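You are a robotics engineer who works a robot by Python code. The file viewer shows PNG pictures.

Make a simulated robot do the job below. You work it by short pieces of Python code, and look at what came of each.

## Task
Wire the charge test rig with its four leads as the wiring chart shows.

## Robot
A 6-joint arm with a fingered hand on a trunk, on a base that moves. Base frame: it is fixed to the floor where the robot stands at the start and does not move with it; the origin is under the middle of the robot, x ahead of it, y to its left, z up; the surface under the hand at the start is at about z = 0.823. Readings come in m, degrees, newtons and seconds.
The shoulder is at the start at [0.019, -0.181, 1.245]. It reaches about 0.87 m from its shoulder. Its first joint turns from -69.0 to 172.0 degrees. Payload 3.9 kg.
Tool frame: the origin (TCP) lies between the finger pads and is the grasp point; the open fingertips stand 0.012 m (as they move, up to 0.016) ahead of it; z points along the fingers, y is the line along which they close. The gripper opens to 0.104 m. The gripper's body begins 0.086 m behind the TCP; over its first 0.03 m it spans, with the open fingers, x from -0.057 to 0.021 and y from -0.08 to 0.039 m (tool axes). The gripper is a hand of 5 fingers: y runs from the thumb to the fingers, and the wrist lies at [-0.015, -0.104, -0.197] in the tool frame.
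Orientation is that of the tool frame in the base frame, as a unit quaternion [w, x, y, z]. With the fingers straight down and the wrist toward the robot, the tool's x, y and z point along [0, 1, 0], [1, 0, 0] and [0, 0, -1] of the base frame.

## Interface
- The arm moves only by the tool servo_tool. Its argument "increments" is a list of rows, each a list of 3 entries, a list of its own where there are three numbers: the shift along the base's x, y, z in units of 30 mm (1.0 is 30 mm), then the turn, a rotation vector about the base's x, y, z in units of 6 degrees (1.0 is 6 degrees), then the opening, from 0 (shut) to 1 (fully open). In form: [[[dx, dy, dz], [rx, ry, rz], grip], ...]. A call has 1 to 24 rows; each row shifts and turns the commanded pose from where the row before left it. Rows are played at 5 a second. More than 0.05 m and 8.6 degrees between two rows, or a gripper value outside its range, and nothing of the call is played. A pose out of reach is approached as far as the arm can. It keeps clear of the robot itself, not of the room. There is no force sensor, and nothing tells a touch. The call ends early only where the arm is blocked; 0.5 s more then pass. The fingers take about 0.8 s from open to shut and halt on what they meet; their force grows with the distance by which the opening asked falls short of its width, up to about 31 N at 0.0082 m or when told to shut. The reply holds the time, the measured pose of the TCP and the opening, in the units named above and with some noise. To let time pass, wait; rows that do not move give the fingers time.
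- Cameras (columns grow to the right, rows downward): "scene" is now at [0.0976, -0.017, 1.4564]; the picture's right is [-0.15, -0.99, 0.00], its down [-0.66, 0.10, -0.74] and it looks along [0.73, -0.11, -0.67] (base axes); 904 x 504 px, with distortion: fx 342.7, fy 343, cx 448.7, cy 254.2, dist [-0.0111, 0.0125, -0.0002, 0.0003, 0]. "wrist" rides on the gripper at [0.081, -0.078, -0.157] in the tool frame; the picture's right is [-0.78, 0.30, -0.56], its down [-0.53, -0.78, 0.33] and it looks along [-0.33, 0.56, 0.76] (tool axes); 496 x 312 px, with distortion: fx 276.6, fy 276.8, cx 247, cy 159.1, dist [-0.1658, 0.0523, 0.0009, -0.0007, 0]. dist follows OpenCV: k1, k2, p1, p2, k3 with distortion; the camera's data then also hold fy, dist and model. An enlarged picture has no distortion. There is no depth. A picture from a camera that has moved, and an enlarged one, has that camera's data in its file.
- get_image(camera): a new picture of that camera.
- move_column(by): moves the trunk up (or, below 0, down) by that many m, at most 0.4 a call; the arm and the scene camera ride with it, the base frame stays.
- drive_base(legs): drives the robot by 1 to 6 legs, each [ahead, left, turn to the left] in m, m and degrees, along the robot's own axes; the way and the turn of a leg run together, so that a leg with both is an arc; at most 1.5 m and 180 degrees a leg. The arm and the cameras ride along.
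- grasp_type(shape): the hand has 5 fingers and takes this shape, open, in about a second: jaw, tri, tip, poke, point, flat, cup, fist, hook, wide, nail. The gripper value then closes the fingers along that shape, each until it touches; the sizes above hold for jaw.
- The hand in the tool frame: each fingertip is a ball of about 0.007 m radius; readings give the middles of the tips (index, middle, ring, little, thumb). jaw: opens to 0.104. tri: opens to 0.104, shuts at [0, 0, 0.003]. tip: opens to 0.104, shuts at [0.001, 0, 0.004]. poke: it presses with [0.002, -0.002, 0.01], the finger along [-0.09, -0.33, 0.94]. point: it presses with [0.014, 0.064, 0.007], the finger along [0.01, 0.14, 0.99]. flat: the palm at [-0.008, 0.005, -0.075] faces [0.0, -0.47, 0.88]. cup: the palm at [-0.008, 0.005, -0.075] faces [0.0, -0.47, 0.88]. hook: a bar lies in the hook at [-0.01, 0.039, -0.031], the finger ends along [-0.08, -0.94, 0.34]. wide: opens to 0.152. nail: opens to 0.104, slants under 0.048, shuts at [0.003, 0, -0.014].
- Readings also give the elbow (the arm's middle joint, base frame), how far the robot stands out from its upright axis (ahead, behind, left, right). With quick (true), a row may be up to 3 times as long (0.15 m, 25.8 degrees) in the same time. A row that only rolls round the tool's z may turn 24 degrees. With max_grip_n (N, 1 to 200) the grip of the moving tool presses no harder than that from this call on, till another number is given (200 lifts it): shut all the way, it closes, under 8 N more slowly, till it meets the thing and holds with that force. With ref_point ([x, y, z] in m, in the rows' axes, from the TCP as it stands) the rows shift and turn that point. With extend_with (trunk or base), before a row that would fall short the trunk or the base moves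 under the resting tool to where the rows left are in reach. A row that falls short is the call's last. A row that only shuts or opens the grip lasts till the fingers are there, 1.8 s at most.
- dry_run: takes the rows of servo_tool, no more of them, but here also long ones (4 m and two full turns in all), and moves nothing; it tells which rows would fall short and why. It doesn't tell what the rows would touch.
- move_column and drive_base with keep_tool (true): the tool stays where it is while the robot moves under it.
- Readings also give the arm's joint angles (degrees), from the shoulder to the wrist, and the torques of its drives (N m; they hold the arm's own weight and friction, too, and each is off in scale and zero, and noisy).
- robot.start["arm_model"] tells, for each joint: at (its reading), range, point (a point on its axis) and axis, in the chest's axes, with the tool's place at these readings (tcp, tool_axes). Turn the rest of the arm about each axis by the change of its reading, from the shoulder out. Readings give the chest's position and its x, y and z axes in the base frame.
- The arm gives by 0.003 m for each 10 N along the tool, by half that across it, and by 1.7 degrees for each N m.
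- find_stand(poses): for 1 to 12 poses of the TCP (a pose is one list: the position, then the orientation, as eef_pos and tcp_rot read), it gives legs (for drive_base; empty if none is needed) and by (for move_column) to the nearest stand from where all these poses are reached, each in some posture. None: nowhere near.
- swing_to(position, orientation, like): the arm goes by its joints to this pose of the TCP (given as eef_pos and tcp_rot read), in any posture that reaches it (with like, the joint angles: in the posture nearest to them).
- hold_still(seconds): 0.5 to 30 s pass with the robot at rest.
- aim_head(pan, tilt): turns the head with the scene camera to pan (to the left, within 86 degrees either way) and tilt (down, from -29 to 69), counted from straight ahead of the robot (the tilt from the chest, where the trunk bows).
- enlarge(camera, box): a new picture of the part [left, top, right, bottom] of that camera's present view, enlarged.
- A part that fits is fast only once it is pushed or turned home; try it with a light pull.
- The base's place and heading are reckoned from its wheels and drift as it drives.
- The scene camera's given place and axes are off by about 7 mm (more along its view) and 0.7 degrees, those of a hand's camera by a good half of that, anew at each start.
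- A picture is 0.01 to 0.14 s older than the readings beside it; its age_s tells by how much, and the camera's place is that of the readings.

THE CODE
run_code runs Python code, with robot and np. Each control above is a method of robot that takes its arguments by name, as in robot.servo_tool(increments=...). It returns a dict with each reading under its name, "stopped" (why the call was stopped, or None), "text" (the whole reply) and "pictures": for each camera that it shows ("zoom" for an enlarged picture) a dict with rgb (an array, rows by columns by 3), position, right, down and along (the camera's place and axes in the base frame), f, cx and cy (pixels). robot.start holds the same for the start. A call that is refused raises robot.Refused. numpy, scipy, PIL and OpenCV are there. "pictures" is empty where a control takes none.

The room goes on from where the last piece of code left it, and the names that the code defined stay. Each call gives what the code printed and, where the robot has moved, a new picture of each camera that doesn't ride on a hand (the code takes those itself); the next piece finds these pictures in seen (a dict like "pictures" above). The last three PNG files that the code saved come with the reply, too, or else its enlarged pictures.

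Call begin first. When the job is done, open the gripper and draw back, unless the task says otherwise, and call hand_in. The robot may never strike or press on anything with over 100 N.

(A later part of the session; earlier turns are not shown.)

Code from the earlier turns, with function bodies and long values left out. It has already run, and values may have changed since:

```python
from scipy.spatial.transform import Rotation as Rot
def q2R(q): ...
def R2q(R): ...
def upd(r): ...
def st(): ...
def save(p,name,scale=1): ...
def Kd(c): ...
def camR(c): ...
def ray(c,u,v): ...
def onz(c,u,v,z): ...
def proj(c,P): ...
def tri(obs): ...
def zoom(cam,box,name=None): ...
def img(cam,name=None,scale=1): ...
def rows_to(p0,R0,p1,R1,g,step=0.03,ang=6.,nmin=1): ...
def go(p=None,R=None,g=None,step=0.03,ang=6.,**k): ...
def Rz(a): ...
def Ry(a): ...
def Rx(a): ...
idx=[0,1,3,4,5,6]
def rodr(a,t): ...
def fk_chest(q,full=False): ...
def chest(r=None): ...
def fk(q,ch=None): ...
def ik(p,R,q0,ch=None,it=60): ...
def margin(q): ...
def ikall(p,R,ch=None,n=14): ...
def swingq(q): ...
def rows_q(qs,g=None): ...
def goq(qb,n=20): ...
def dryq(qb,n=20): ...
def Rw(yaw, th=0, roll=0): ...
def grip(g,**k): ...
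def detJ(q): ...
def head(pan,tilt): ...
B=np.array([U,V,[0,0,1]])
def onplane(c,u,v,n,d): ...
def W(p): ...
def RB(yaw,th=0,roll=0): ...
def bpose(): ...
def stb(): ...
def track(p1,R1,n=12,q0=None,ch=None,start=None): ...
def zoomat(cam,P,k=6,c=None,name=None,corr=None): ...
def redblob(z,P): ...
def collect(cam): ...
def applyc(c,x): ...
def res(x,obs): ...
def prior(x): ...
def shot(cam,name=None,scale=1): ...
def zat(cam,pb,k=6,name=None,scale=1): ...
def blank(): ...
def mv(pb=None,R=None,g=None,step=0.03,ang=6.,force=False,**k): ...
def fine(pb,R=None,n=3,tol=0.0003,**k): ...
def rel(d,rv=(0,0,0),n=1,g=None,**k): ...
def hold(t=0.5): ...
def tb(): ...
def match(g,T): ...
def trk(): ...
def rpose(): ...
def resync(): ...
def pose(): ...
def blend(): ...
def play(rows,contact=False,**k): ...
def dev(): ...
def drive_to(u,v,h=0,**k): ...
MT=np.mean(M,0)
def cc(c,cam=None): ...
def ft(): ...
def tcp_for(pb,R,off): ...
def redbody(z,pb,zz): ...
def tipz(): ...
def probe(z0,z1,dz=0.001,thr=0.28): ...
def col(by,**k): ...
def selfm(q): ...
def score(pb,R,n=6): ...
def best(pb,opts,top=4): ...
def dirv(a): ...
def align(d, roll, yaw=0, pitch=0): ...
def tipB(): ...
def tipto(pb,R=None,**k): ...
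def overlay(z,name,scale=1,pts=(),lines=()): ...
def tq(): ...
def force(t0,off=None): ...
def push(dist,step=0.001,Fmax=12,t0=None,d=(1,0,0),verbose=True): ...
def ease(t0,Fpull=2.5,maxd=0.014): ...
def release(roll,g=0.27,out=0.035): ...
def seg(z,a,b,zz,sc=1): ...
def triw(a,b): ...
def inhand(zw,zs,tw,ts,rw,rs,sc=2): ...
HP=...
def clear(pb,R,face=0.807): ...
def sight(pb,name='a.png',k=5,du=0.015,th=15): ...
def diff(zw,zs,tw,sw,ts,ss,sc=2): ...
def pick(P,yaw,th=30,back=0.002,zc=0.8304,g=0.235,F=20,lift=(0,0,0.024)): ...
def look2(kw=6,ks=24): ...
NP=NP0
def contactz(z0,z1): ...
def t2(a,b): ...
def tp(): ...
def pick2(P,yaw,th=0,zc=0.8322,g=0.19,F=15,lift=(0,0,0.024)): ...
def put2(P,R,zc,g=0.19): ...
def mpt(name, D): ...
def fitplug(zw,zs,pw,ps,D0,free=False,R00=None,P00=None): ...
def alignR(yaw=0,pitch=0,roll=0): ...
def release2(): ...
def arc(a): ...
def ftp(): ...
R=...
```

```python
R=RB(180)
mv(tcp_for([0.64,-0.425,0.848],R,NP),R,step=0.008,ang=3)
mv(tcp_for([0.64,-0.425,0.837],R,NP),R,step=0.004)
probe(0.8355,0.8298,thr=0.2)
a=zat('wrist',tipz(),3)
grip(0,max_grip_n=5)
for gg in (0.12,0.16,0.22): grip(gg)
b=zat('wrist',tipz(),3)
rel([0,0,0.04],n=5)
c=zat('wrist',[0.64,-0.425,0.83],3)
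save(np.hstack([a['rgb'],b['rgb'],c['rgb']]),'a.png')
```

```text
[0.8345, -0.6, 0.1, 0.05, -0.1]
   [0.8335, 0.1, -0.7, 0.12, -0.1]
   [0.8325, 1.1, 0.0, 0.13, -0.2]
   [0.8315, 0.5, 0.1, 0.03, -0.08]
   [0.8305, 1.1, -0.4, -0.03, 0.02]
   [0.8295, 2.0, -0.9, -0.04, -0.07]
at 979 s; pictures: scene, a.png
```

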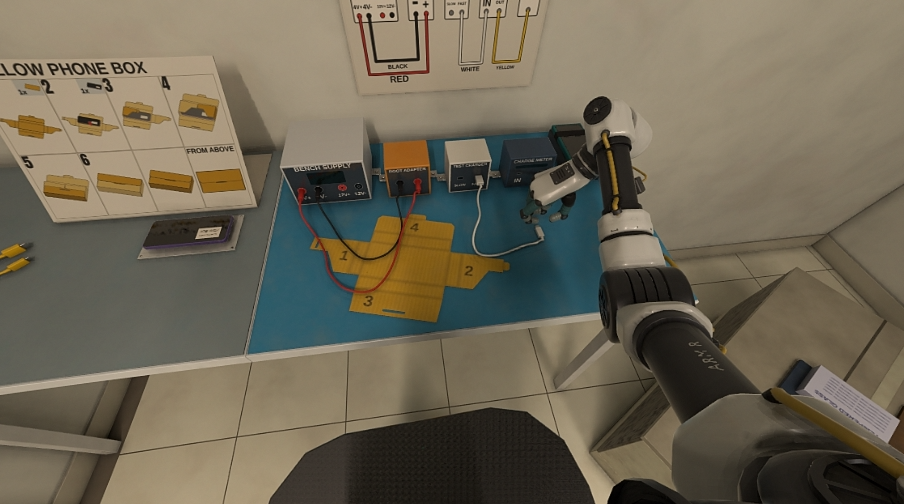

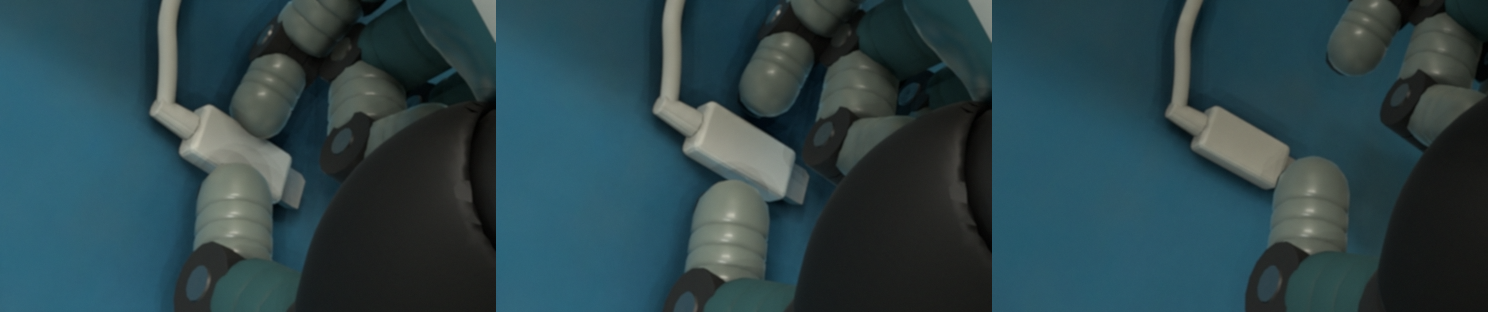

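```python
rel([-0.04,0,0.04],n=3)
b0=bpose()[0]
Rm=RB(90,10,0)
mv(tcp_for([0.6,-0.42,0.92],Rm,NP),Rm,step=0.02);stb()
for bu,bv in [(0.11,-0.125),(0.14,-0.125),(0.14,-0.05),(0.14,-0.2),(0.08,-0.125),(0.14,0.0)]:
    off=np.array([bu-b0[0],bv-b0[1],0])
    out=[]
    for P,o in [((0.64,-0.425,0.83),(0,35,0)),((0.64,-0.425,0.83),(0,42,0)),((0.78,-0.415,0.869),(0,35,0)),((0.78,-0.415,0.869),(0,42,0))]:
        R=RB(*o)
        q,mm,me,ms=track(W(tcp_for(np.array(P)-off,R,NP)),R,14)
        out.append((round(mm,1),round(me*1000,1),round(selfm(q),1),round(ms,3)))
    print(bu,bv,[tuple(float(x) for x in o) for o in out],np.round(q[idx]))
print(HP)
```

```text
t 984.2 tcpB [ 0.6004 -0.4202  0.905 ] w 0.0236 J [ 14.3  27.6 116.2  32.4 -86.4  17.3] baseB [ 0.1137 -0.1251] -0.1 chestz 1.2279
0.11 -0.125 [(18.2, 0.0, 3.2, 0.092), (18.5, 0.0, 2.6, 0.092), (18.9, 0.0, 11.4, 0.092), (19.0, 0.0, 10.5, 0.093)] [ 38.  -4.  56. -49. -60. 120.]
0.14 -0.125 [(17.7, 0.0, 1.3, 0.091), (18.0, 0.0, 0.6, 0.091), (18.3, 0.0, 9.2, 0.095), (18.5, 0.0, 8.3, 0.095)] [ 32.  -5.  66. -48. -63. 116.]
0.14 -0.05 [(28.1, 0.0, 13.9, 0.09), (27.8, 0.0, 13.4, 0.09), (26.9, 0.0, 17.9, 0.094), (27.2, 0.0, 17.2, 0.094)] [ 32.   4.  65. -39. -60. 113.]
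0.14 -0.2 [(5.6, 0.0, -10.9, 0.091), (5.8, 0.0, -11.6, 0.091), (10.0, 0.0, 1.0, 0.095), (10.0, 0.0, -0.1, 0.095)] [ 32. -13.  63. -58. -64. 121.]
0.08 -0.125 [(18.7, 0.0, 5.2, 0.093), (19.0, 0.0, 4.5, 0.093), (19.4, 0.1, 14.1, 0.069), (19.6, 0.1, 13.0, 0.074)] [ 45.  -3.  43. -51. -56. 125.]
0.14 0.0 [(28.4, 0.0, 22.1, 0.09), (28.2, 0.0, 21.6, 0.09), (30.3, 0.0, 23.8, 0.094), (30.1, 0.0, 23.2, 0.094)] [ 33.  10.  63. -33. -57. 111.]
[[ 0.003  0.02  -0.014  0.008]
 [ 0.003 -0.02  -0.015  0.008]
 [ 0.003  0.04  -0.02   0.008]
 [ 0.003 -0.045 -0.017  0.009]
 [ 0.012  0.032 -0.08   0.012]
 [-0.045  0.03  -0.085  0.012]
 [-0.043  0.01  -0.055  0.008]
 [ 0.005 -0.045 -0.07   0.015]
 [ 0.085 -0.085 -0.167  0.028]
 [-0.015 -0.104 -0.197  0.065]]
at 984 s; pictures: scene
```

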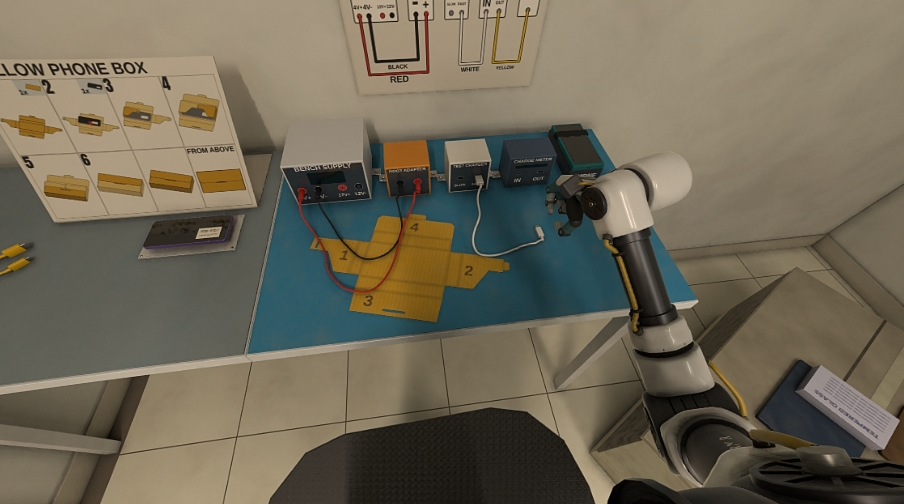

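```python
drive_to(0.135,-0.05,0);head(-25,45)
mv(tcp_for([0.62,-0.52,0.93],RB(90,10,0),NP),RB(90,10,0),step=0.02);hold();stb()
zsI=zat('scene',[0.793,-0.437,0.869],8,'b.png')
shot('scene','a.png')
```

```text
t 986.0 tcpB [ 0.6004 -0.4202  0.905 ] w 0.0236 J [ 14.3  27.7 116.1  32.5 -86.4  17.2] baseB [ 0.1328 -0.049 ] -0.1 chestz 1.2279
t 990.1 tcpB [ 0.6198 -0.5198  0.9157] w 0.0236 J [ 10.9  59.5  97.7  64.9 -64.4   9.3] baseB [ 0.1327 -0.0492] -0.1 chestz 1.2277
at 990 s; pictures: scene, b.png, a.png
```

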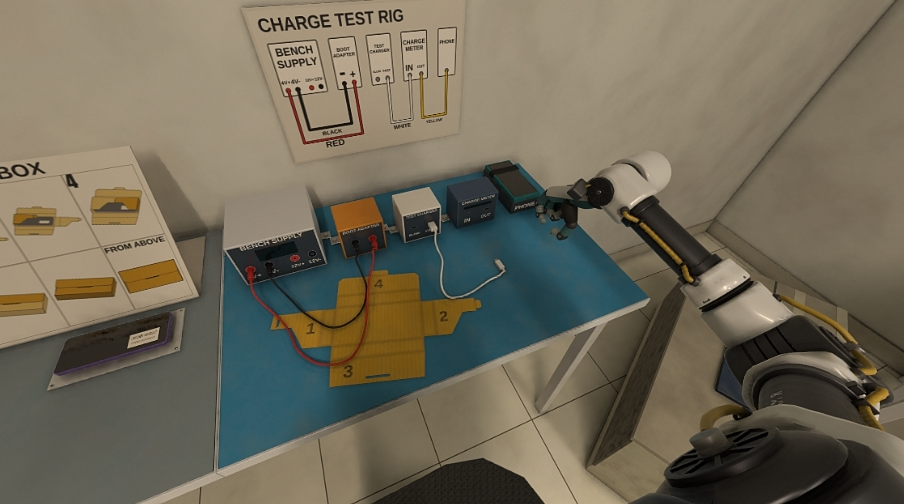

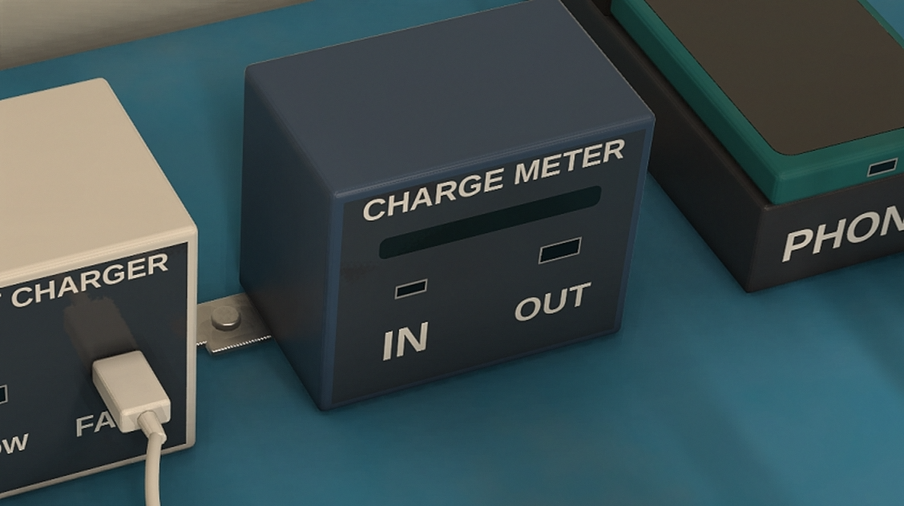

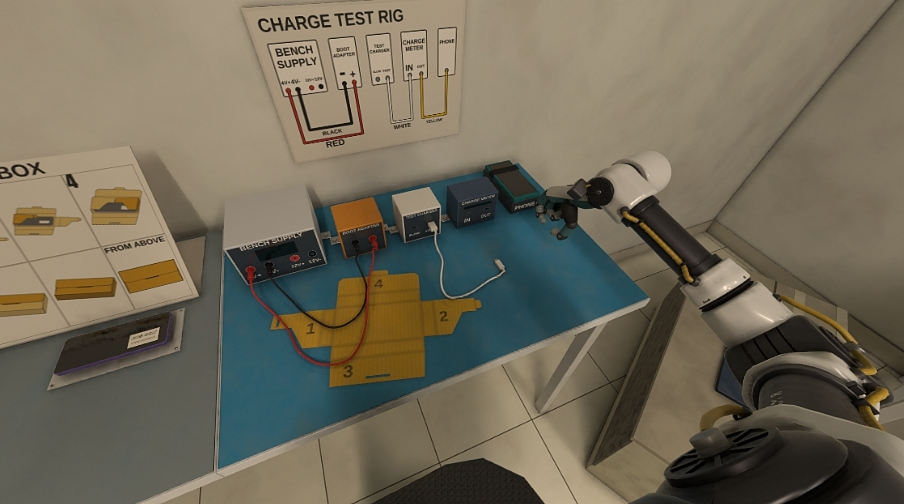

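```python
zsP=zat('scene',[0.64,-0.425,0.828],14,'c.png')
R=RB(45,25,0);mv(tcp_for([0.63,-0.45,0.91],R,NP),R,step=0.02)
R=RB(0,38,0);mv(tcp_for([0.625,-0.435,0.87],R,NP),R,step=0.02);hold();stb()
zw=zat('wrist',[0.64,-0.425,0.828],4,'a.png',2)
zwI=zat('wrist',[0.793,-0.425,0.869],5,'b.png',2)
```

```text
t 994.7 tcpB [ 0.6321 -0.4345  0.8571] w 0.0236 J [  7.2   9.9 102.9 -29.7 -74.8 104.4] baseB [ 0.1327 -0.0492] -0.1 chestz 1.2295
at 995 s; pictures: scene, c.png, a.png, b.png
```

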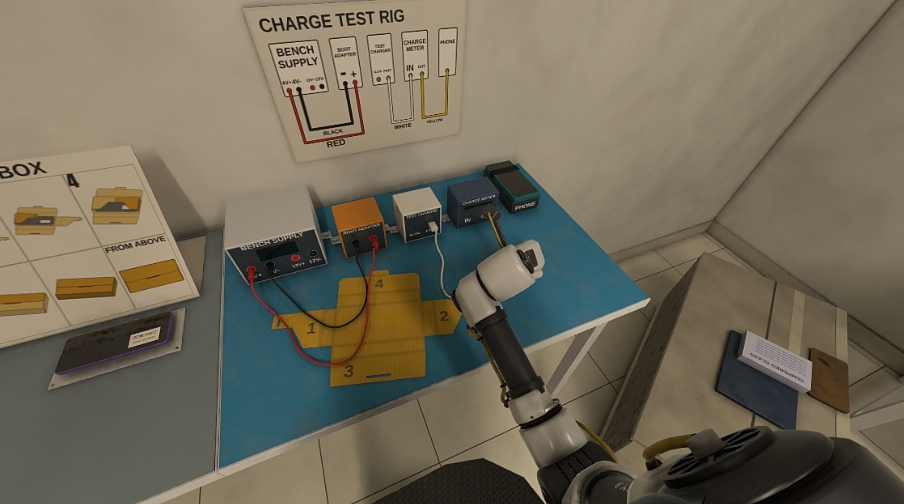

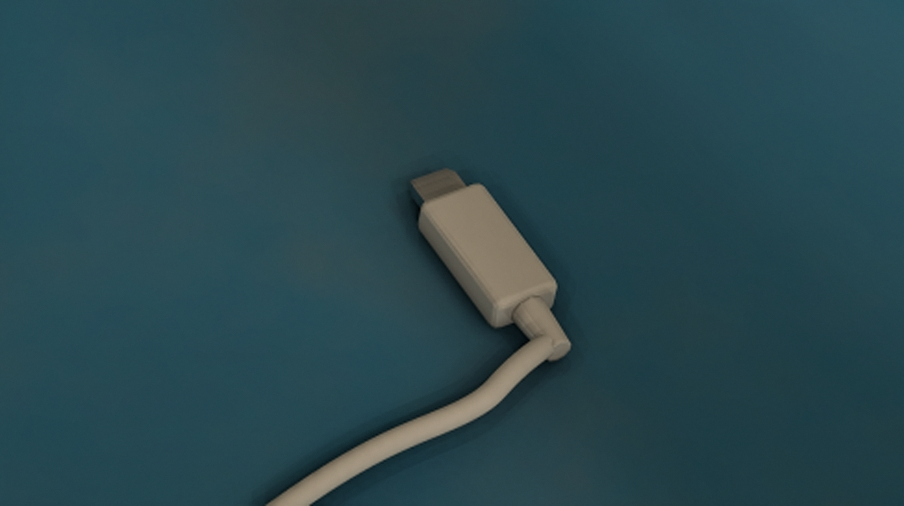

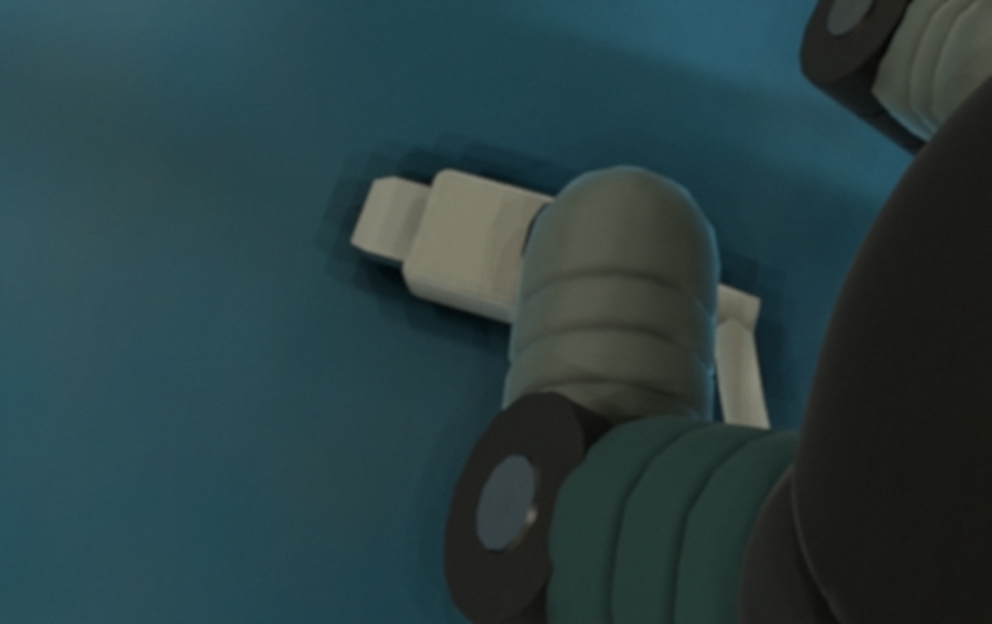

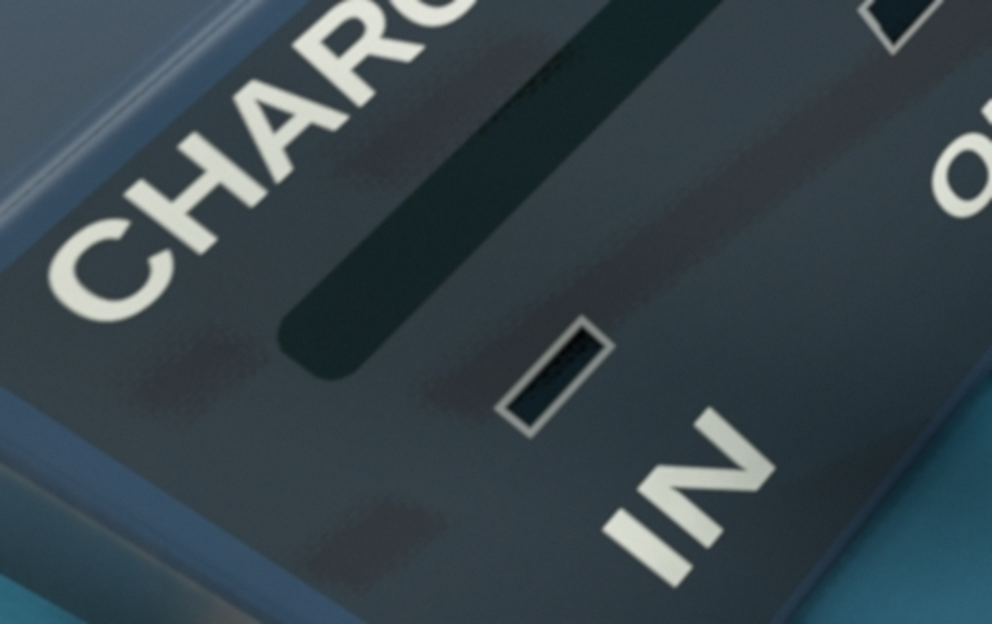

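```python
P,e_=triw((zwI,555.3/2,376.8/2),(zsI,411,289.3));print('IN',B@P,e_)
print(seg(zsP,(452,194),(526,290),0.8307))
print(B@onz(zw,425/2,217/2,0.8307))
mv(tcp_for([0.625,-0.405,0.862],R,NP),R,step=0.02);hold()
zw=zat('wrist',[0.64,-0.425,0.828],4,'a.png',2)
mv(tcp_for([0.72,-0.41,0.875],R,NP),R,step=0.02);hold()
zwI2=zat('wrist',[0.793,-0.425,0.869],5,'b.png',2)
```

```text
IN [ 0.7882 -0.4213  0.8649] [-0.0003  0.0001 -0.0003]
(array([ 0.6489, -0.4299,  0.8307]), array([ 0.6254, -0.4307,  0.8307]), np.float64(1.7817287226667937))
[ 0.6501 -0.4299  0.8307]
at 998 s; pictures: scene, a.png, b.png
```

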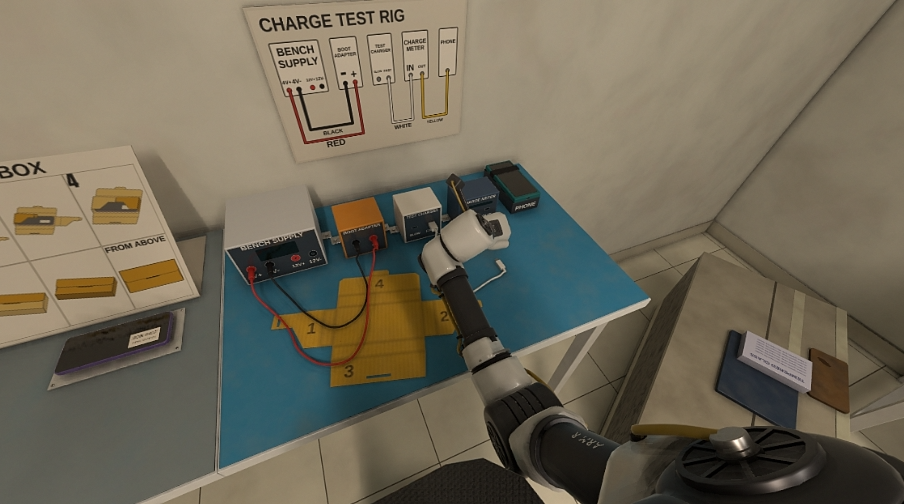

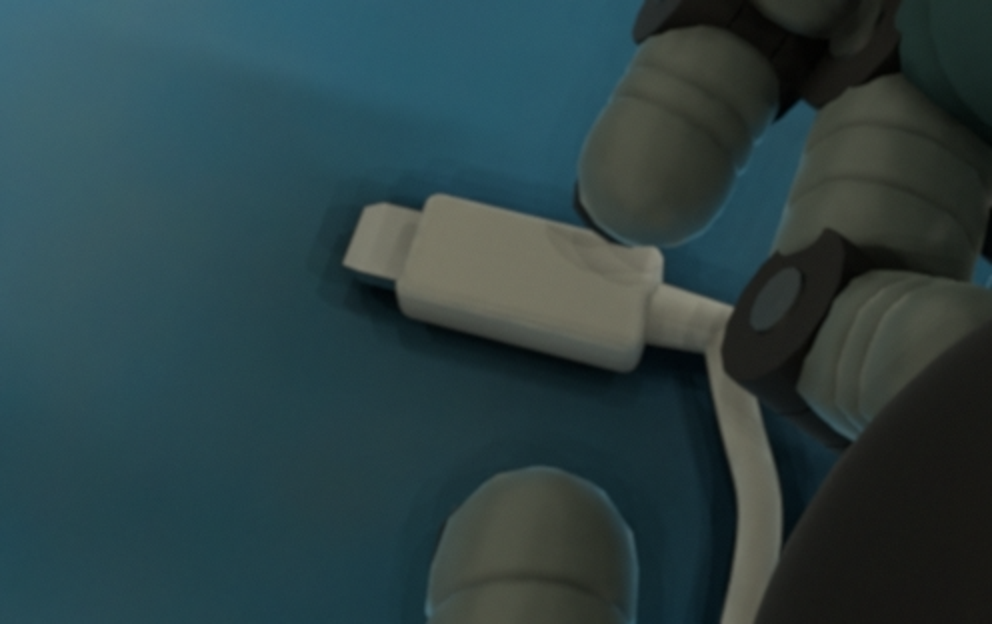

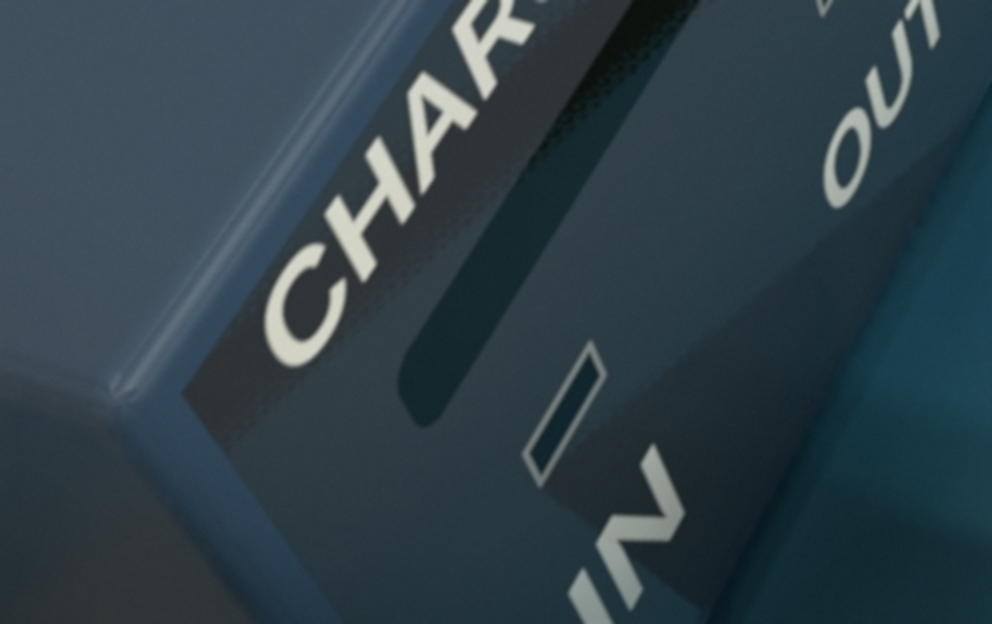

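```python
c1=[(582,315),(615,346),(530,438),(494,408)];c2=[(591,339),(608,375),(540,489),(522,454)]
Ps=[]
for a_,b_ in zip(c1,c2):
    P,e_=triw((zwI,a_[0]/2,a_[1]/2),(zwI2,b_[0]/2,b_[1]/2));Ps.append(B@P);print(B@P,e_)
SOCK=np.mean(Ps,0);print(SOCK)
# face direction from the display's lower edge (horizontal line)
for z_,a_,b_ in [(zwI,(722,0),(355,370)),(zwI2,(699,0),(440,416))]:
    print(seg(z_,a_,b_,0.88,2))
print(seg(zw,(415,238),(654,292),0.8307,2))
print(seg(zw,(440,193),(655,247),0.8303,2))
print(seg(zw,(408,317),(625,372),0.8237,2))
```

```text
[ 0.7867 -0.4264  0.8686] [-0.0003  0.0014 -0.0009]
[ 0.7864 -0.4263  0.8638] [-0.0003  0.0014 -0.0009]
[ 0.7871 -0.4155  0.8636] [-0.0003  0.0016 -0.0009]
[ 0.7873 -0.4156  0.8686] [-0.0003  0.0015 -0.0009]
[ 0.7869 -0.4209  0.8661]
(array([ 0.7873, -0.4568,  0.88  ]), array([ 0.7891, -0.4115,  0.88  ]), np.float64(-92.27142872963758))
(array([ 0.7859, -0.4507,  0.88  ]), array([ 0.7876, -0.4096,  0.88  ]), np.float64(-92.32735557528396))
(array([ 0.6502, -0.429 ,  0.8307]), array([ 0.6248, -0.4298,  0.8307]), np.float64(1.782622385010617))
(array([ 0.6495, -0.4351,  0.8303]), array([ 0.6261, -0.4351,  0.8303]), np.float64(-0.0031998744461502783))
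(array([ 0.6497, -0.4234,  0.8237]), array([ 0.6261, -0.4237,  0.8237]), np.float64(0.6043868242055265))
at 998 s; pictures: none, as the robot has not moved
```

```python
R=RB(0.8,35,0)
mv(tcp_for([0.64,-0.4293,0.875],R,NP),R,step=0.02)
pick([0.6375,-0.4293,0],0.8,th=35,back=0.001,zc=0.8295,g=0.22,F=20)
```

```text
[0.8332, -1.1, -0.4, -0.01, 0.05]
   [0.8322, -0.3, -0.1, 0.21, -0.01]
   [0.8312, 1.1, -1.1, 0.51, -0.4]
(0.008, [0.0039, 0.0092, -0.0143], [0.0031, -0.0131, -0.0151])
(0.0065, [0.0036, 0.0087, -0.0136], [0.002, -0.0127, -0.0154])
at 1007 s; pictures: scene, a.png
```

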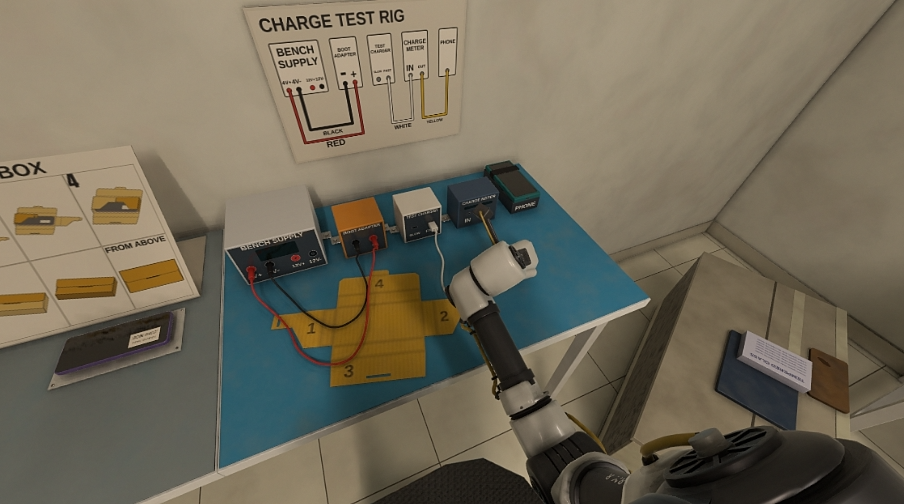

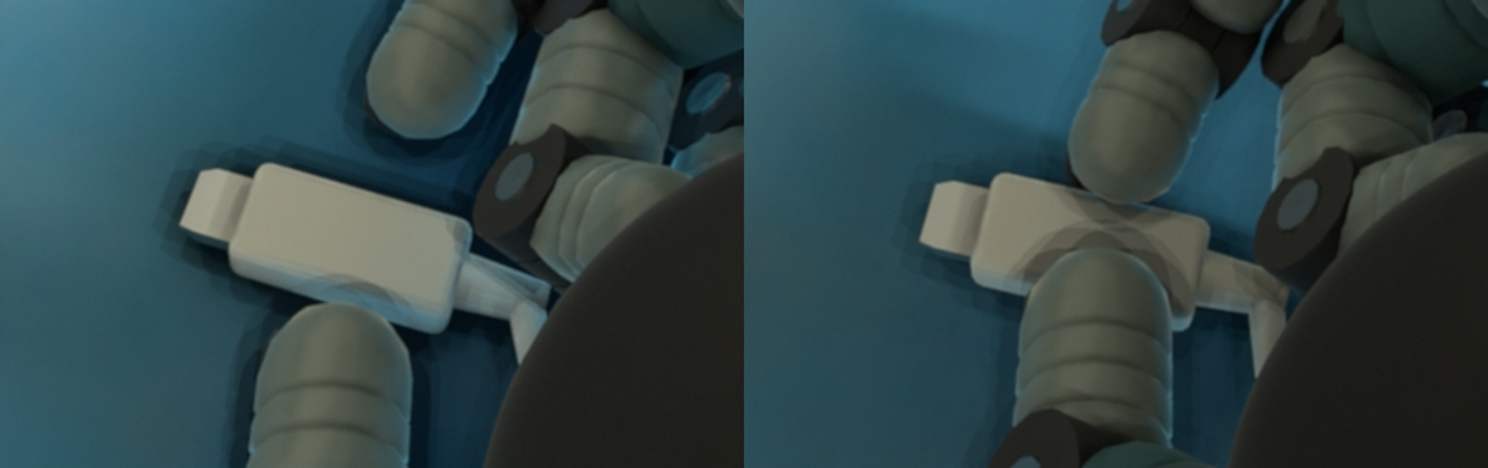

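```python
Pm=np.array([0.64,-0.43,0.875])
for o in [(60,35,0),(90,35,0),(110,35,0),(90,20,0),(0,35,60),(20,35,50)]:
    R=RB(*o);s_,q=score(tcp_for(Pm,R,NP),R,12);print(o,round(s_,1),np.round(q[idx]),clear(tcp_for(Pm,R,NP),R,0.787))
```

```text
(60, 35, 0) 30.8 [  2.  42. 104.  41. -51.  52.] (0.0437, 0.1055)
(90, 35, 0) 26.1 [ 15.  46.  88.  78. -63.   6.] (0.0437, 0.0987)
(110, 35, 0) 21.6 [ 31.  41.  69.  82. -84. -19.] (0.0437, 0.0794)
(90, 20, 0) 29.1 [ 14.  42.  96.  58. -67.  10.] (0.0435, 0.0987)
(0, 35, 60) 28.6 [ 10.  43. 100.  57. -75. 124.] (0.0113, 0.1383)
(20, 35, 50) 28.4 [ 16.  41.  95.  56. -82.  99.] (0.016, 0.1315)
at 1007 s; pictures: none, as the robot has not moved
```

```python
for o in [(0.8,35,0),(40,35,0),(80,35,0)]:
    R=RB(*o);mv(tcp_for(Pm,R,NP),R,step=0.015,ang=5)
hold();print(ft())
zw=zat('wrist',tipz()+0.004*dirv(80),6,'a.png',2);zs=zat('scene',tipz()+0.004*dirv(80),20,'b.png')
```

```text
(0.0054, [0.0042, 0.009, -0.0134], [0.0032, -0.0126, -0.0153])
at 1013 s; pictures: scene, a.png, b.png
```

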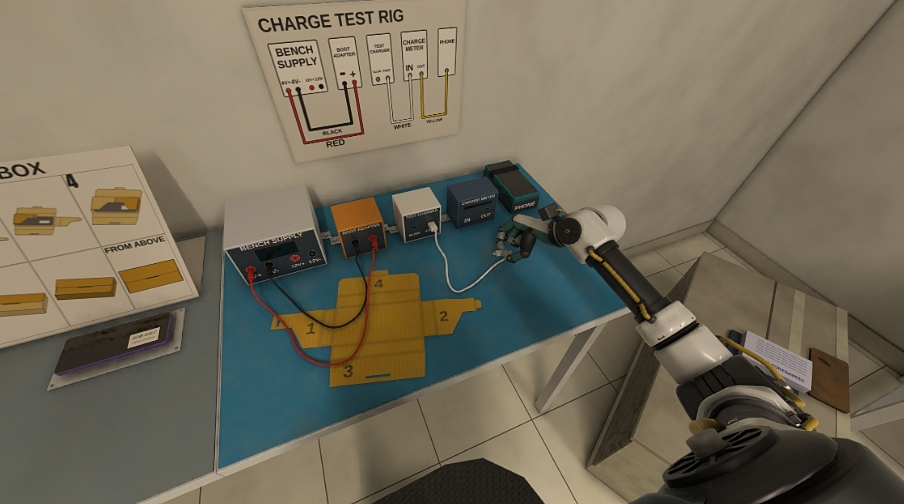

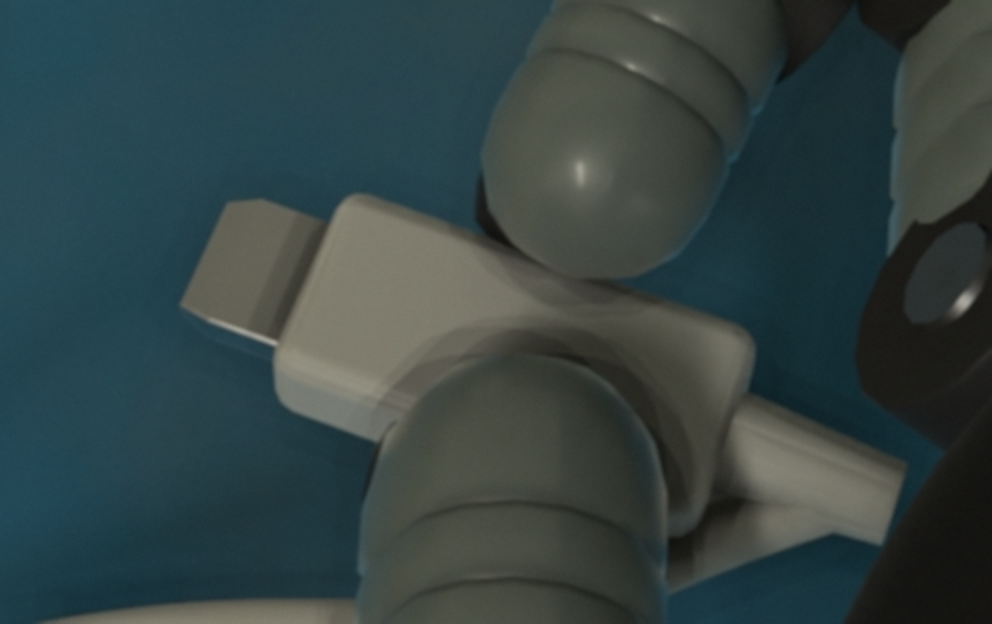

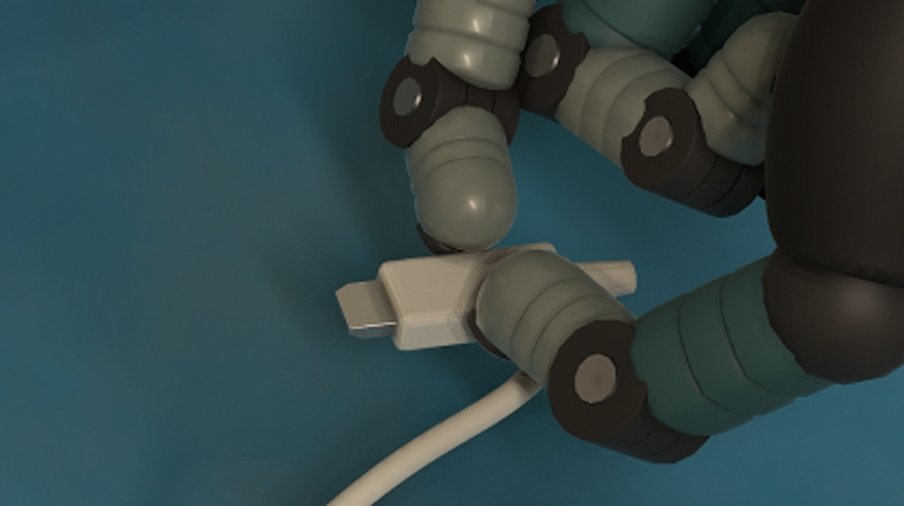

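```python
DC=np.array([0.0065,0.0086,0.0028,0.0015,0.0248,0.0125,0.007])
pw={'tRT':(228,203),'cRT':(262,199),'tLT':(180,304),'mRT':(328,222),'mLT':(276,343),'fRT':(350,190),'fLT':(277,350),'fLB':(273,402),'rRT':(758,330),'rLB':(692,542)}
ps={'tRT':(336,291),'cRT':(348,283),'tLT':(349,329),'mRT':(379,279),'mLT':(396,323),'fRT':(380,261),'fLT':(402,317),'fLB':(397,351),'rRT':(555,242)}
R00=Rot.from_euler('z',80,degrees=True).as_matrix()
TIP,PR,D_=fitplug(zw,zs,pw,ps,DC,True,R00,tipz()+0.02*dirv(80)-[0,0,0.003])
print(TIP,tipz());print(PR)
```

```text
tip [ 0.6437 -0.4089  0.8704] yaw,pitch(+down),roll [76.8 -0.6  0.4] skew 2.8 dims [ 6.4  8.5  2.3  1.6 25.4 10.7  6.7] rms 0.21 max 0.44
[ 0.0174 -0.0004  0.0015] [ 0.6401 -0.43    0.875 ]
[[ 0.824   0.0492  0.5644]
 [ 0.0554 -0.9984  0.0061]
 [ 0.5638  0.0263 -0.8255]]
at 1013 s; pictures: none, as the robot has not moved
```

```python
DIR=PR[:,0].copy()
R=RB(40,35,0);mv(tcp_for(Pm,R,NP),R,step=0.015,ang=5)
R=RB(-2,35,0);mv(tcp_for([0.66,-0.425,0.875],R,NP),R,step=0.015,ang=5)
tipto(SOCK-[0.015,0,0],R,step=0.01);hold();print(ft(),tipB(),dev());stb()
zw=zat('wrist',tipB(),5,'a.png',2)
```

```text
(0.0054, [0.0042, 0.009, -0.0134], [0.0013, -0.0126, -0.0152]) [ 0.7721 -0.421   0.8663] [ 1.4 -0.2  1. ]
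t 1020.2 tcpB [ 0.7569 -0.4208  0.8575] w 0.0054 J [ 31.2   4.4  70.9 -36.2 -70.1 106.1] baseB [ 0.1327 -0.0492] -0.1 chestz 1.2278
at 1020 s; pictures: scene, a.png
```

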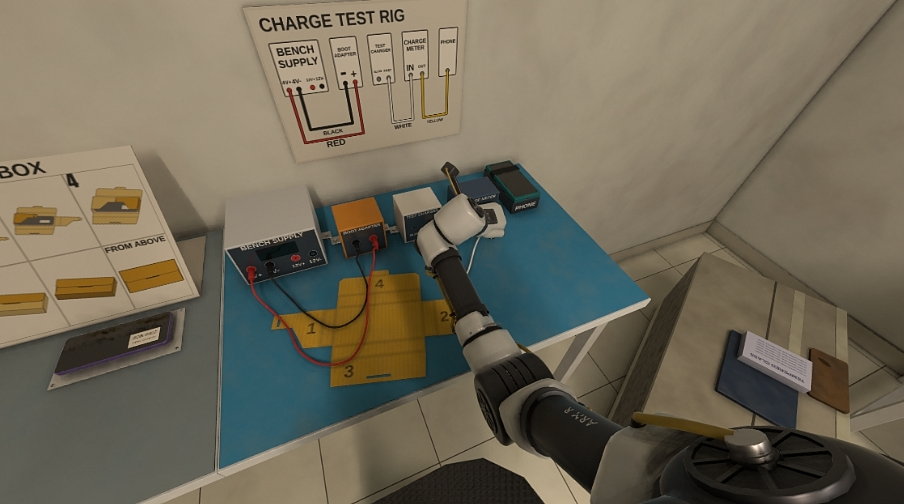

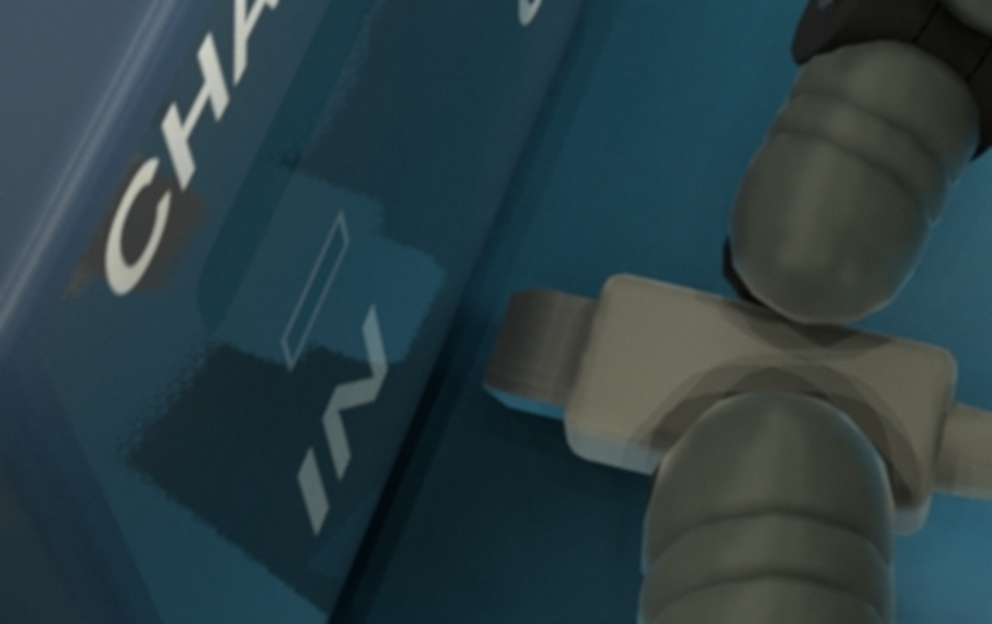

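```python
zwA=zw
T=SOCK-[0.032,0,0]
tipto(T,step=0.01)
R=RB(42,35,0);print(clear(tcp_for(T,R,TIP),R,0.787))
tipto(T,RB(20,35,0),ang=4);tipto(T,R,ang=4);hold();stb()
mid=(T+SOCK)/2
zw=zat('wrist',mid,4,'a.png',2);zs=zat('scene',mid,20,'b.png')
```

```text
(0.0394, 0.015)
t 1025.0 tcpB [ 0.7439 -0.4314  0.8572] w 0.0054 J [ 22.3  22.2  85.6  13.2 -57.1  59.7] baseB [ 0.1327 -0.0492] -0.1 chestz 1.2272
at 1025 s; pictures: scene, a.png, b.png
```

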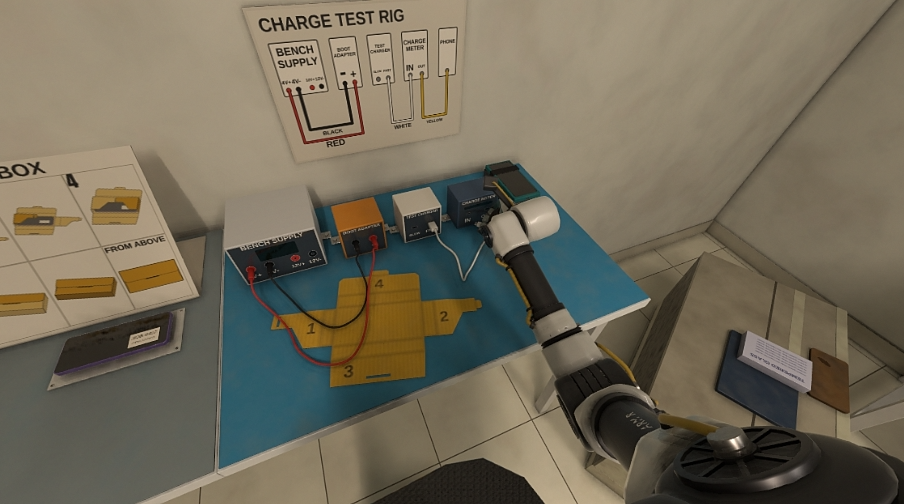

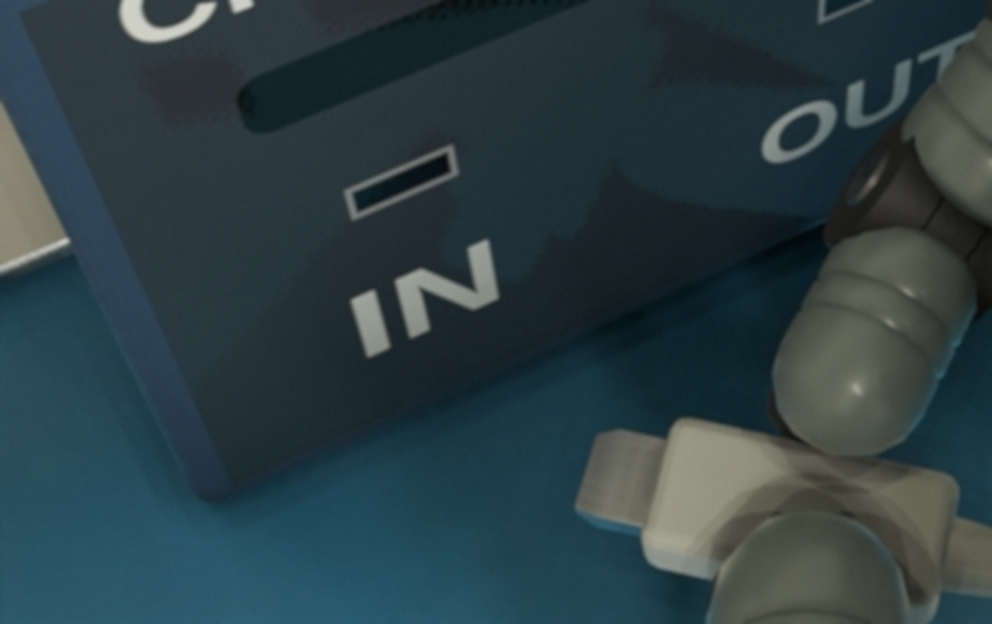

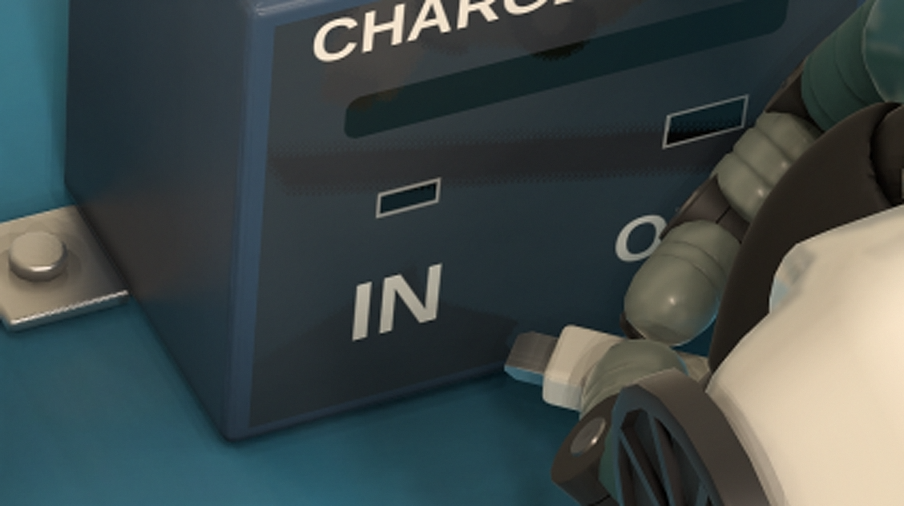

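```python
sW=(402.75,182.25);sS=(408,197.25)
d1=diff(zw,zs,(586,471),sW,(511,351),sS)
d2=diff(zw,zs,(680,416),sW,(565,324),sS)
d3=diff(zw,zs,(644,530),sW,(545,374),sS)
P,e_=triw((zw,sW[0]/2,sW[1]/2),(zs,*sS));print(B@P,e_,tipB())
pw={'tRT':(597,435),'cRT':(619,430),'tLT':(575,507),'mRT':(667,439),'mLT':(642,526),'fRT':(679,415),'fLT':(643,530),'fLB':(644,566),'rRT':(960,478)}
ps={'tRT':(518,336),'cRT':(529,332),'tLT':(504,366),'mRT':(558,338),'mLT':(545,373),'fRT':(565,323),'fLT':(545,374),'fLB':(542,401)}
DC=D_.copy()
T2,PR2,_=fitplug(zw,zs,pw,ps,DC,False,Rot.from_euler('z',42,degrees=True).as_matrix(),tipB());print(T2,TIP)
```

```text
socket - tip mm [31.05  2.13  7.31] skew diff [ 0.09  0.52 -0.28]
socket - tip mm [31.72 11.37  4.76] skew diff [-0.25  0.21 -0.45]
socket - tip mm [39.13  3.56  5.86] skew diff [ 0.08  0.62 -0.37]
[ 0.7854 -0.418   0.8692] [-0.0011 -0.001  -0.0006] [ 0.7549 -0.421   0.866 ]
tip [ 0.7542 -0.4203  0.8616] yaw,pitch(+down),roll [46.5 -0.6 -2.1] skew 1.8 dims [ 6.5  8.5  2.4  1.5 25.4 10.8  6.7] rms 0.26 max 0.58
[ 0.0149 -0.0014  0.0051] [ 0.0174 -0.0004  0.0015]
at 1025 s; pictures: none, as the robot has not moved
```

```python
zwY,zsY=zw,zs
p,R=pose();cam=MT[:3];r_=T2-cam
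TIP=T2-0.0016*r_/np.linalg.norm(r_);print(TIP)
SOCK=tipB()+np.array([0.0312,0.0023,0.0074]);print(SOCK)
PR=PR2;DIR=PR[:,0].copy()
T=SOCK-[0.031,0,0]
tipto(T,RB(20,35,0),ang=4);tipto(T,RB(-5,35,0),ang=4)
tipto(SOCK-[0.007,0,0],step=0.006);hold();print(ft(),dev())
zw=zat('wrist',tipB(),8,'a.png',2)
```

```text
[ 0.0154 -0.0021  0.0037]
[ 0.7847 -0.4177  0.8705]
(0.0054, [0.0039, 0.0092, -0.0135], [0.0031, -0.0125, -0.0144]) [0.3 0.4 0.1]
at 1030 s; pictures: scene, a.png
```

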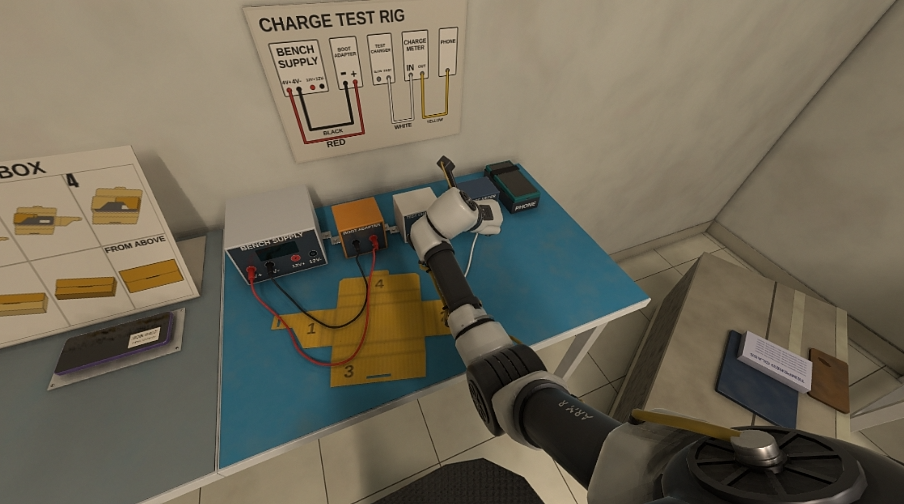

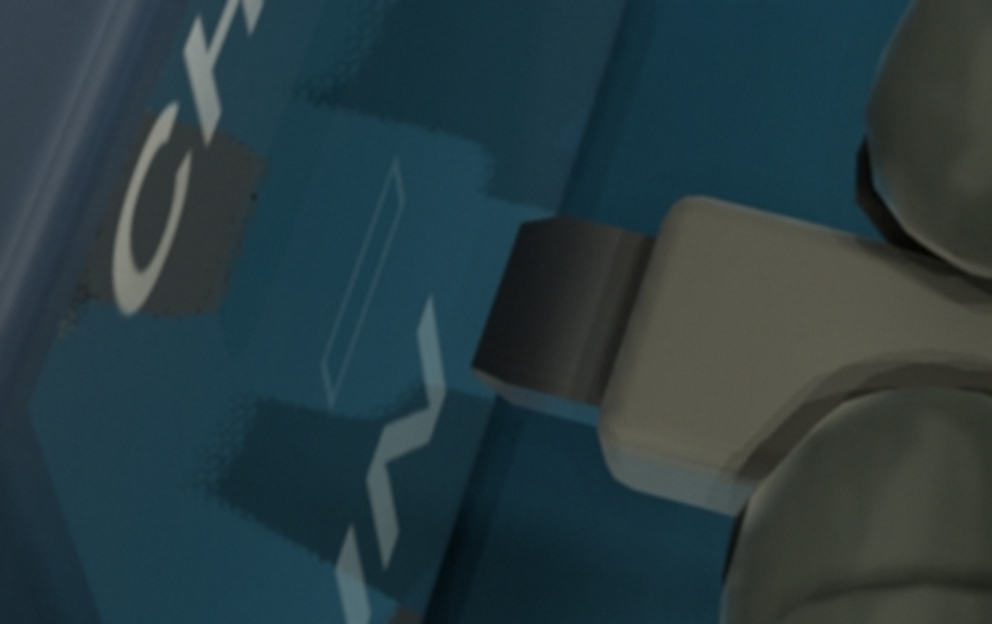

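```python
def lat(zw,sock,tip,dz=0.0003):
    z0=tipB()[2]
    s=B@onz(zw,sock[0]/2,sock[1]/2,z0);t=B@onz(zw,tip[0]/2,tip[1]/2,z0+dz)
    d=s-t;e=dirv(-2.3);n_=dirv(87.7)
    print('along',round(d@e*1000,2),'left',round(d@n_*1000,2),'sock',s,'tip',t)
lat(zw,(363.5,282.75),(496.5,295.5))
z0=tipB()[2]
print(seg(zw,(690,195),(935,255),z0+0.003,2)[2], seg(zw,(625,483),(735,513),z0-0.003,2)[2],seg(zw,(521,225),(472,366),z0,2)[2],seg(zw,(396,157),(321,364),z0+0.0024,2)[2])
print(B@(zw['position'])-tipB())
```

```text
along 5.96 left 0.79 sock [ 0.784  -0.4176  0.8705] tip [ 0.778  -0.4182  0.8708]
-2.552105444252498 -3.5604865896574953 -92.98551678327307 -92.60176418476156
[-0.0292  0.0761  0.1718]
at 1030 s; pictures: none, as the robot has not moved
```

```python
eI=dirv(-2.3);nI=dirv(87.7)
SOCK=tipB()+0.00596*eI+0.0008*nI
rel(0.003*eI+0.0008*nI,n=2);rel(0.0015*eI);hold();print(dev())
zw=zat('wrist',tipB(),10,'a.png',2);t0=tq()
```

```text
[-0.4  0.7 -1.7]
at 1032 s; pictures: scene, a.png
```

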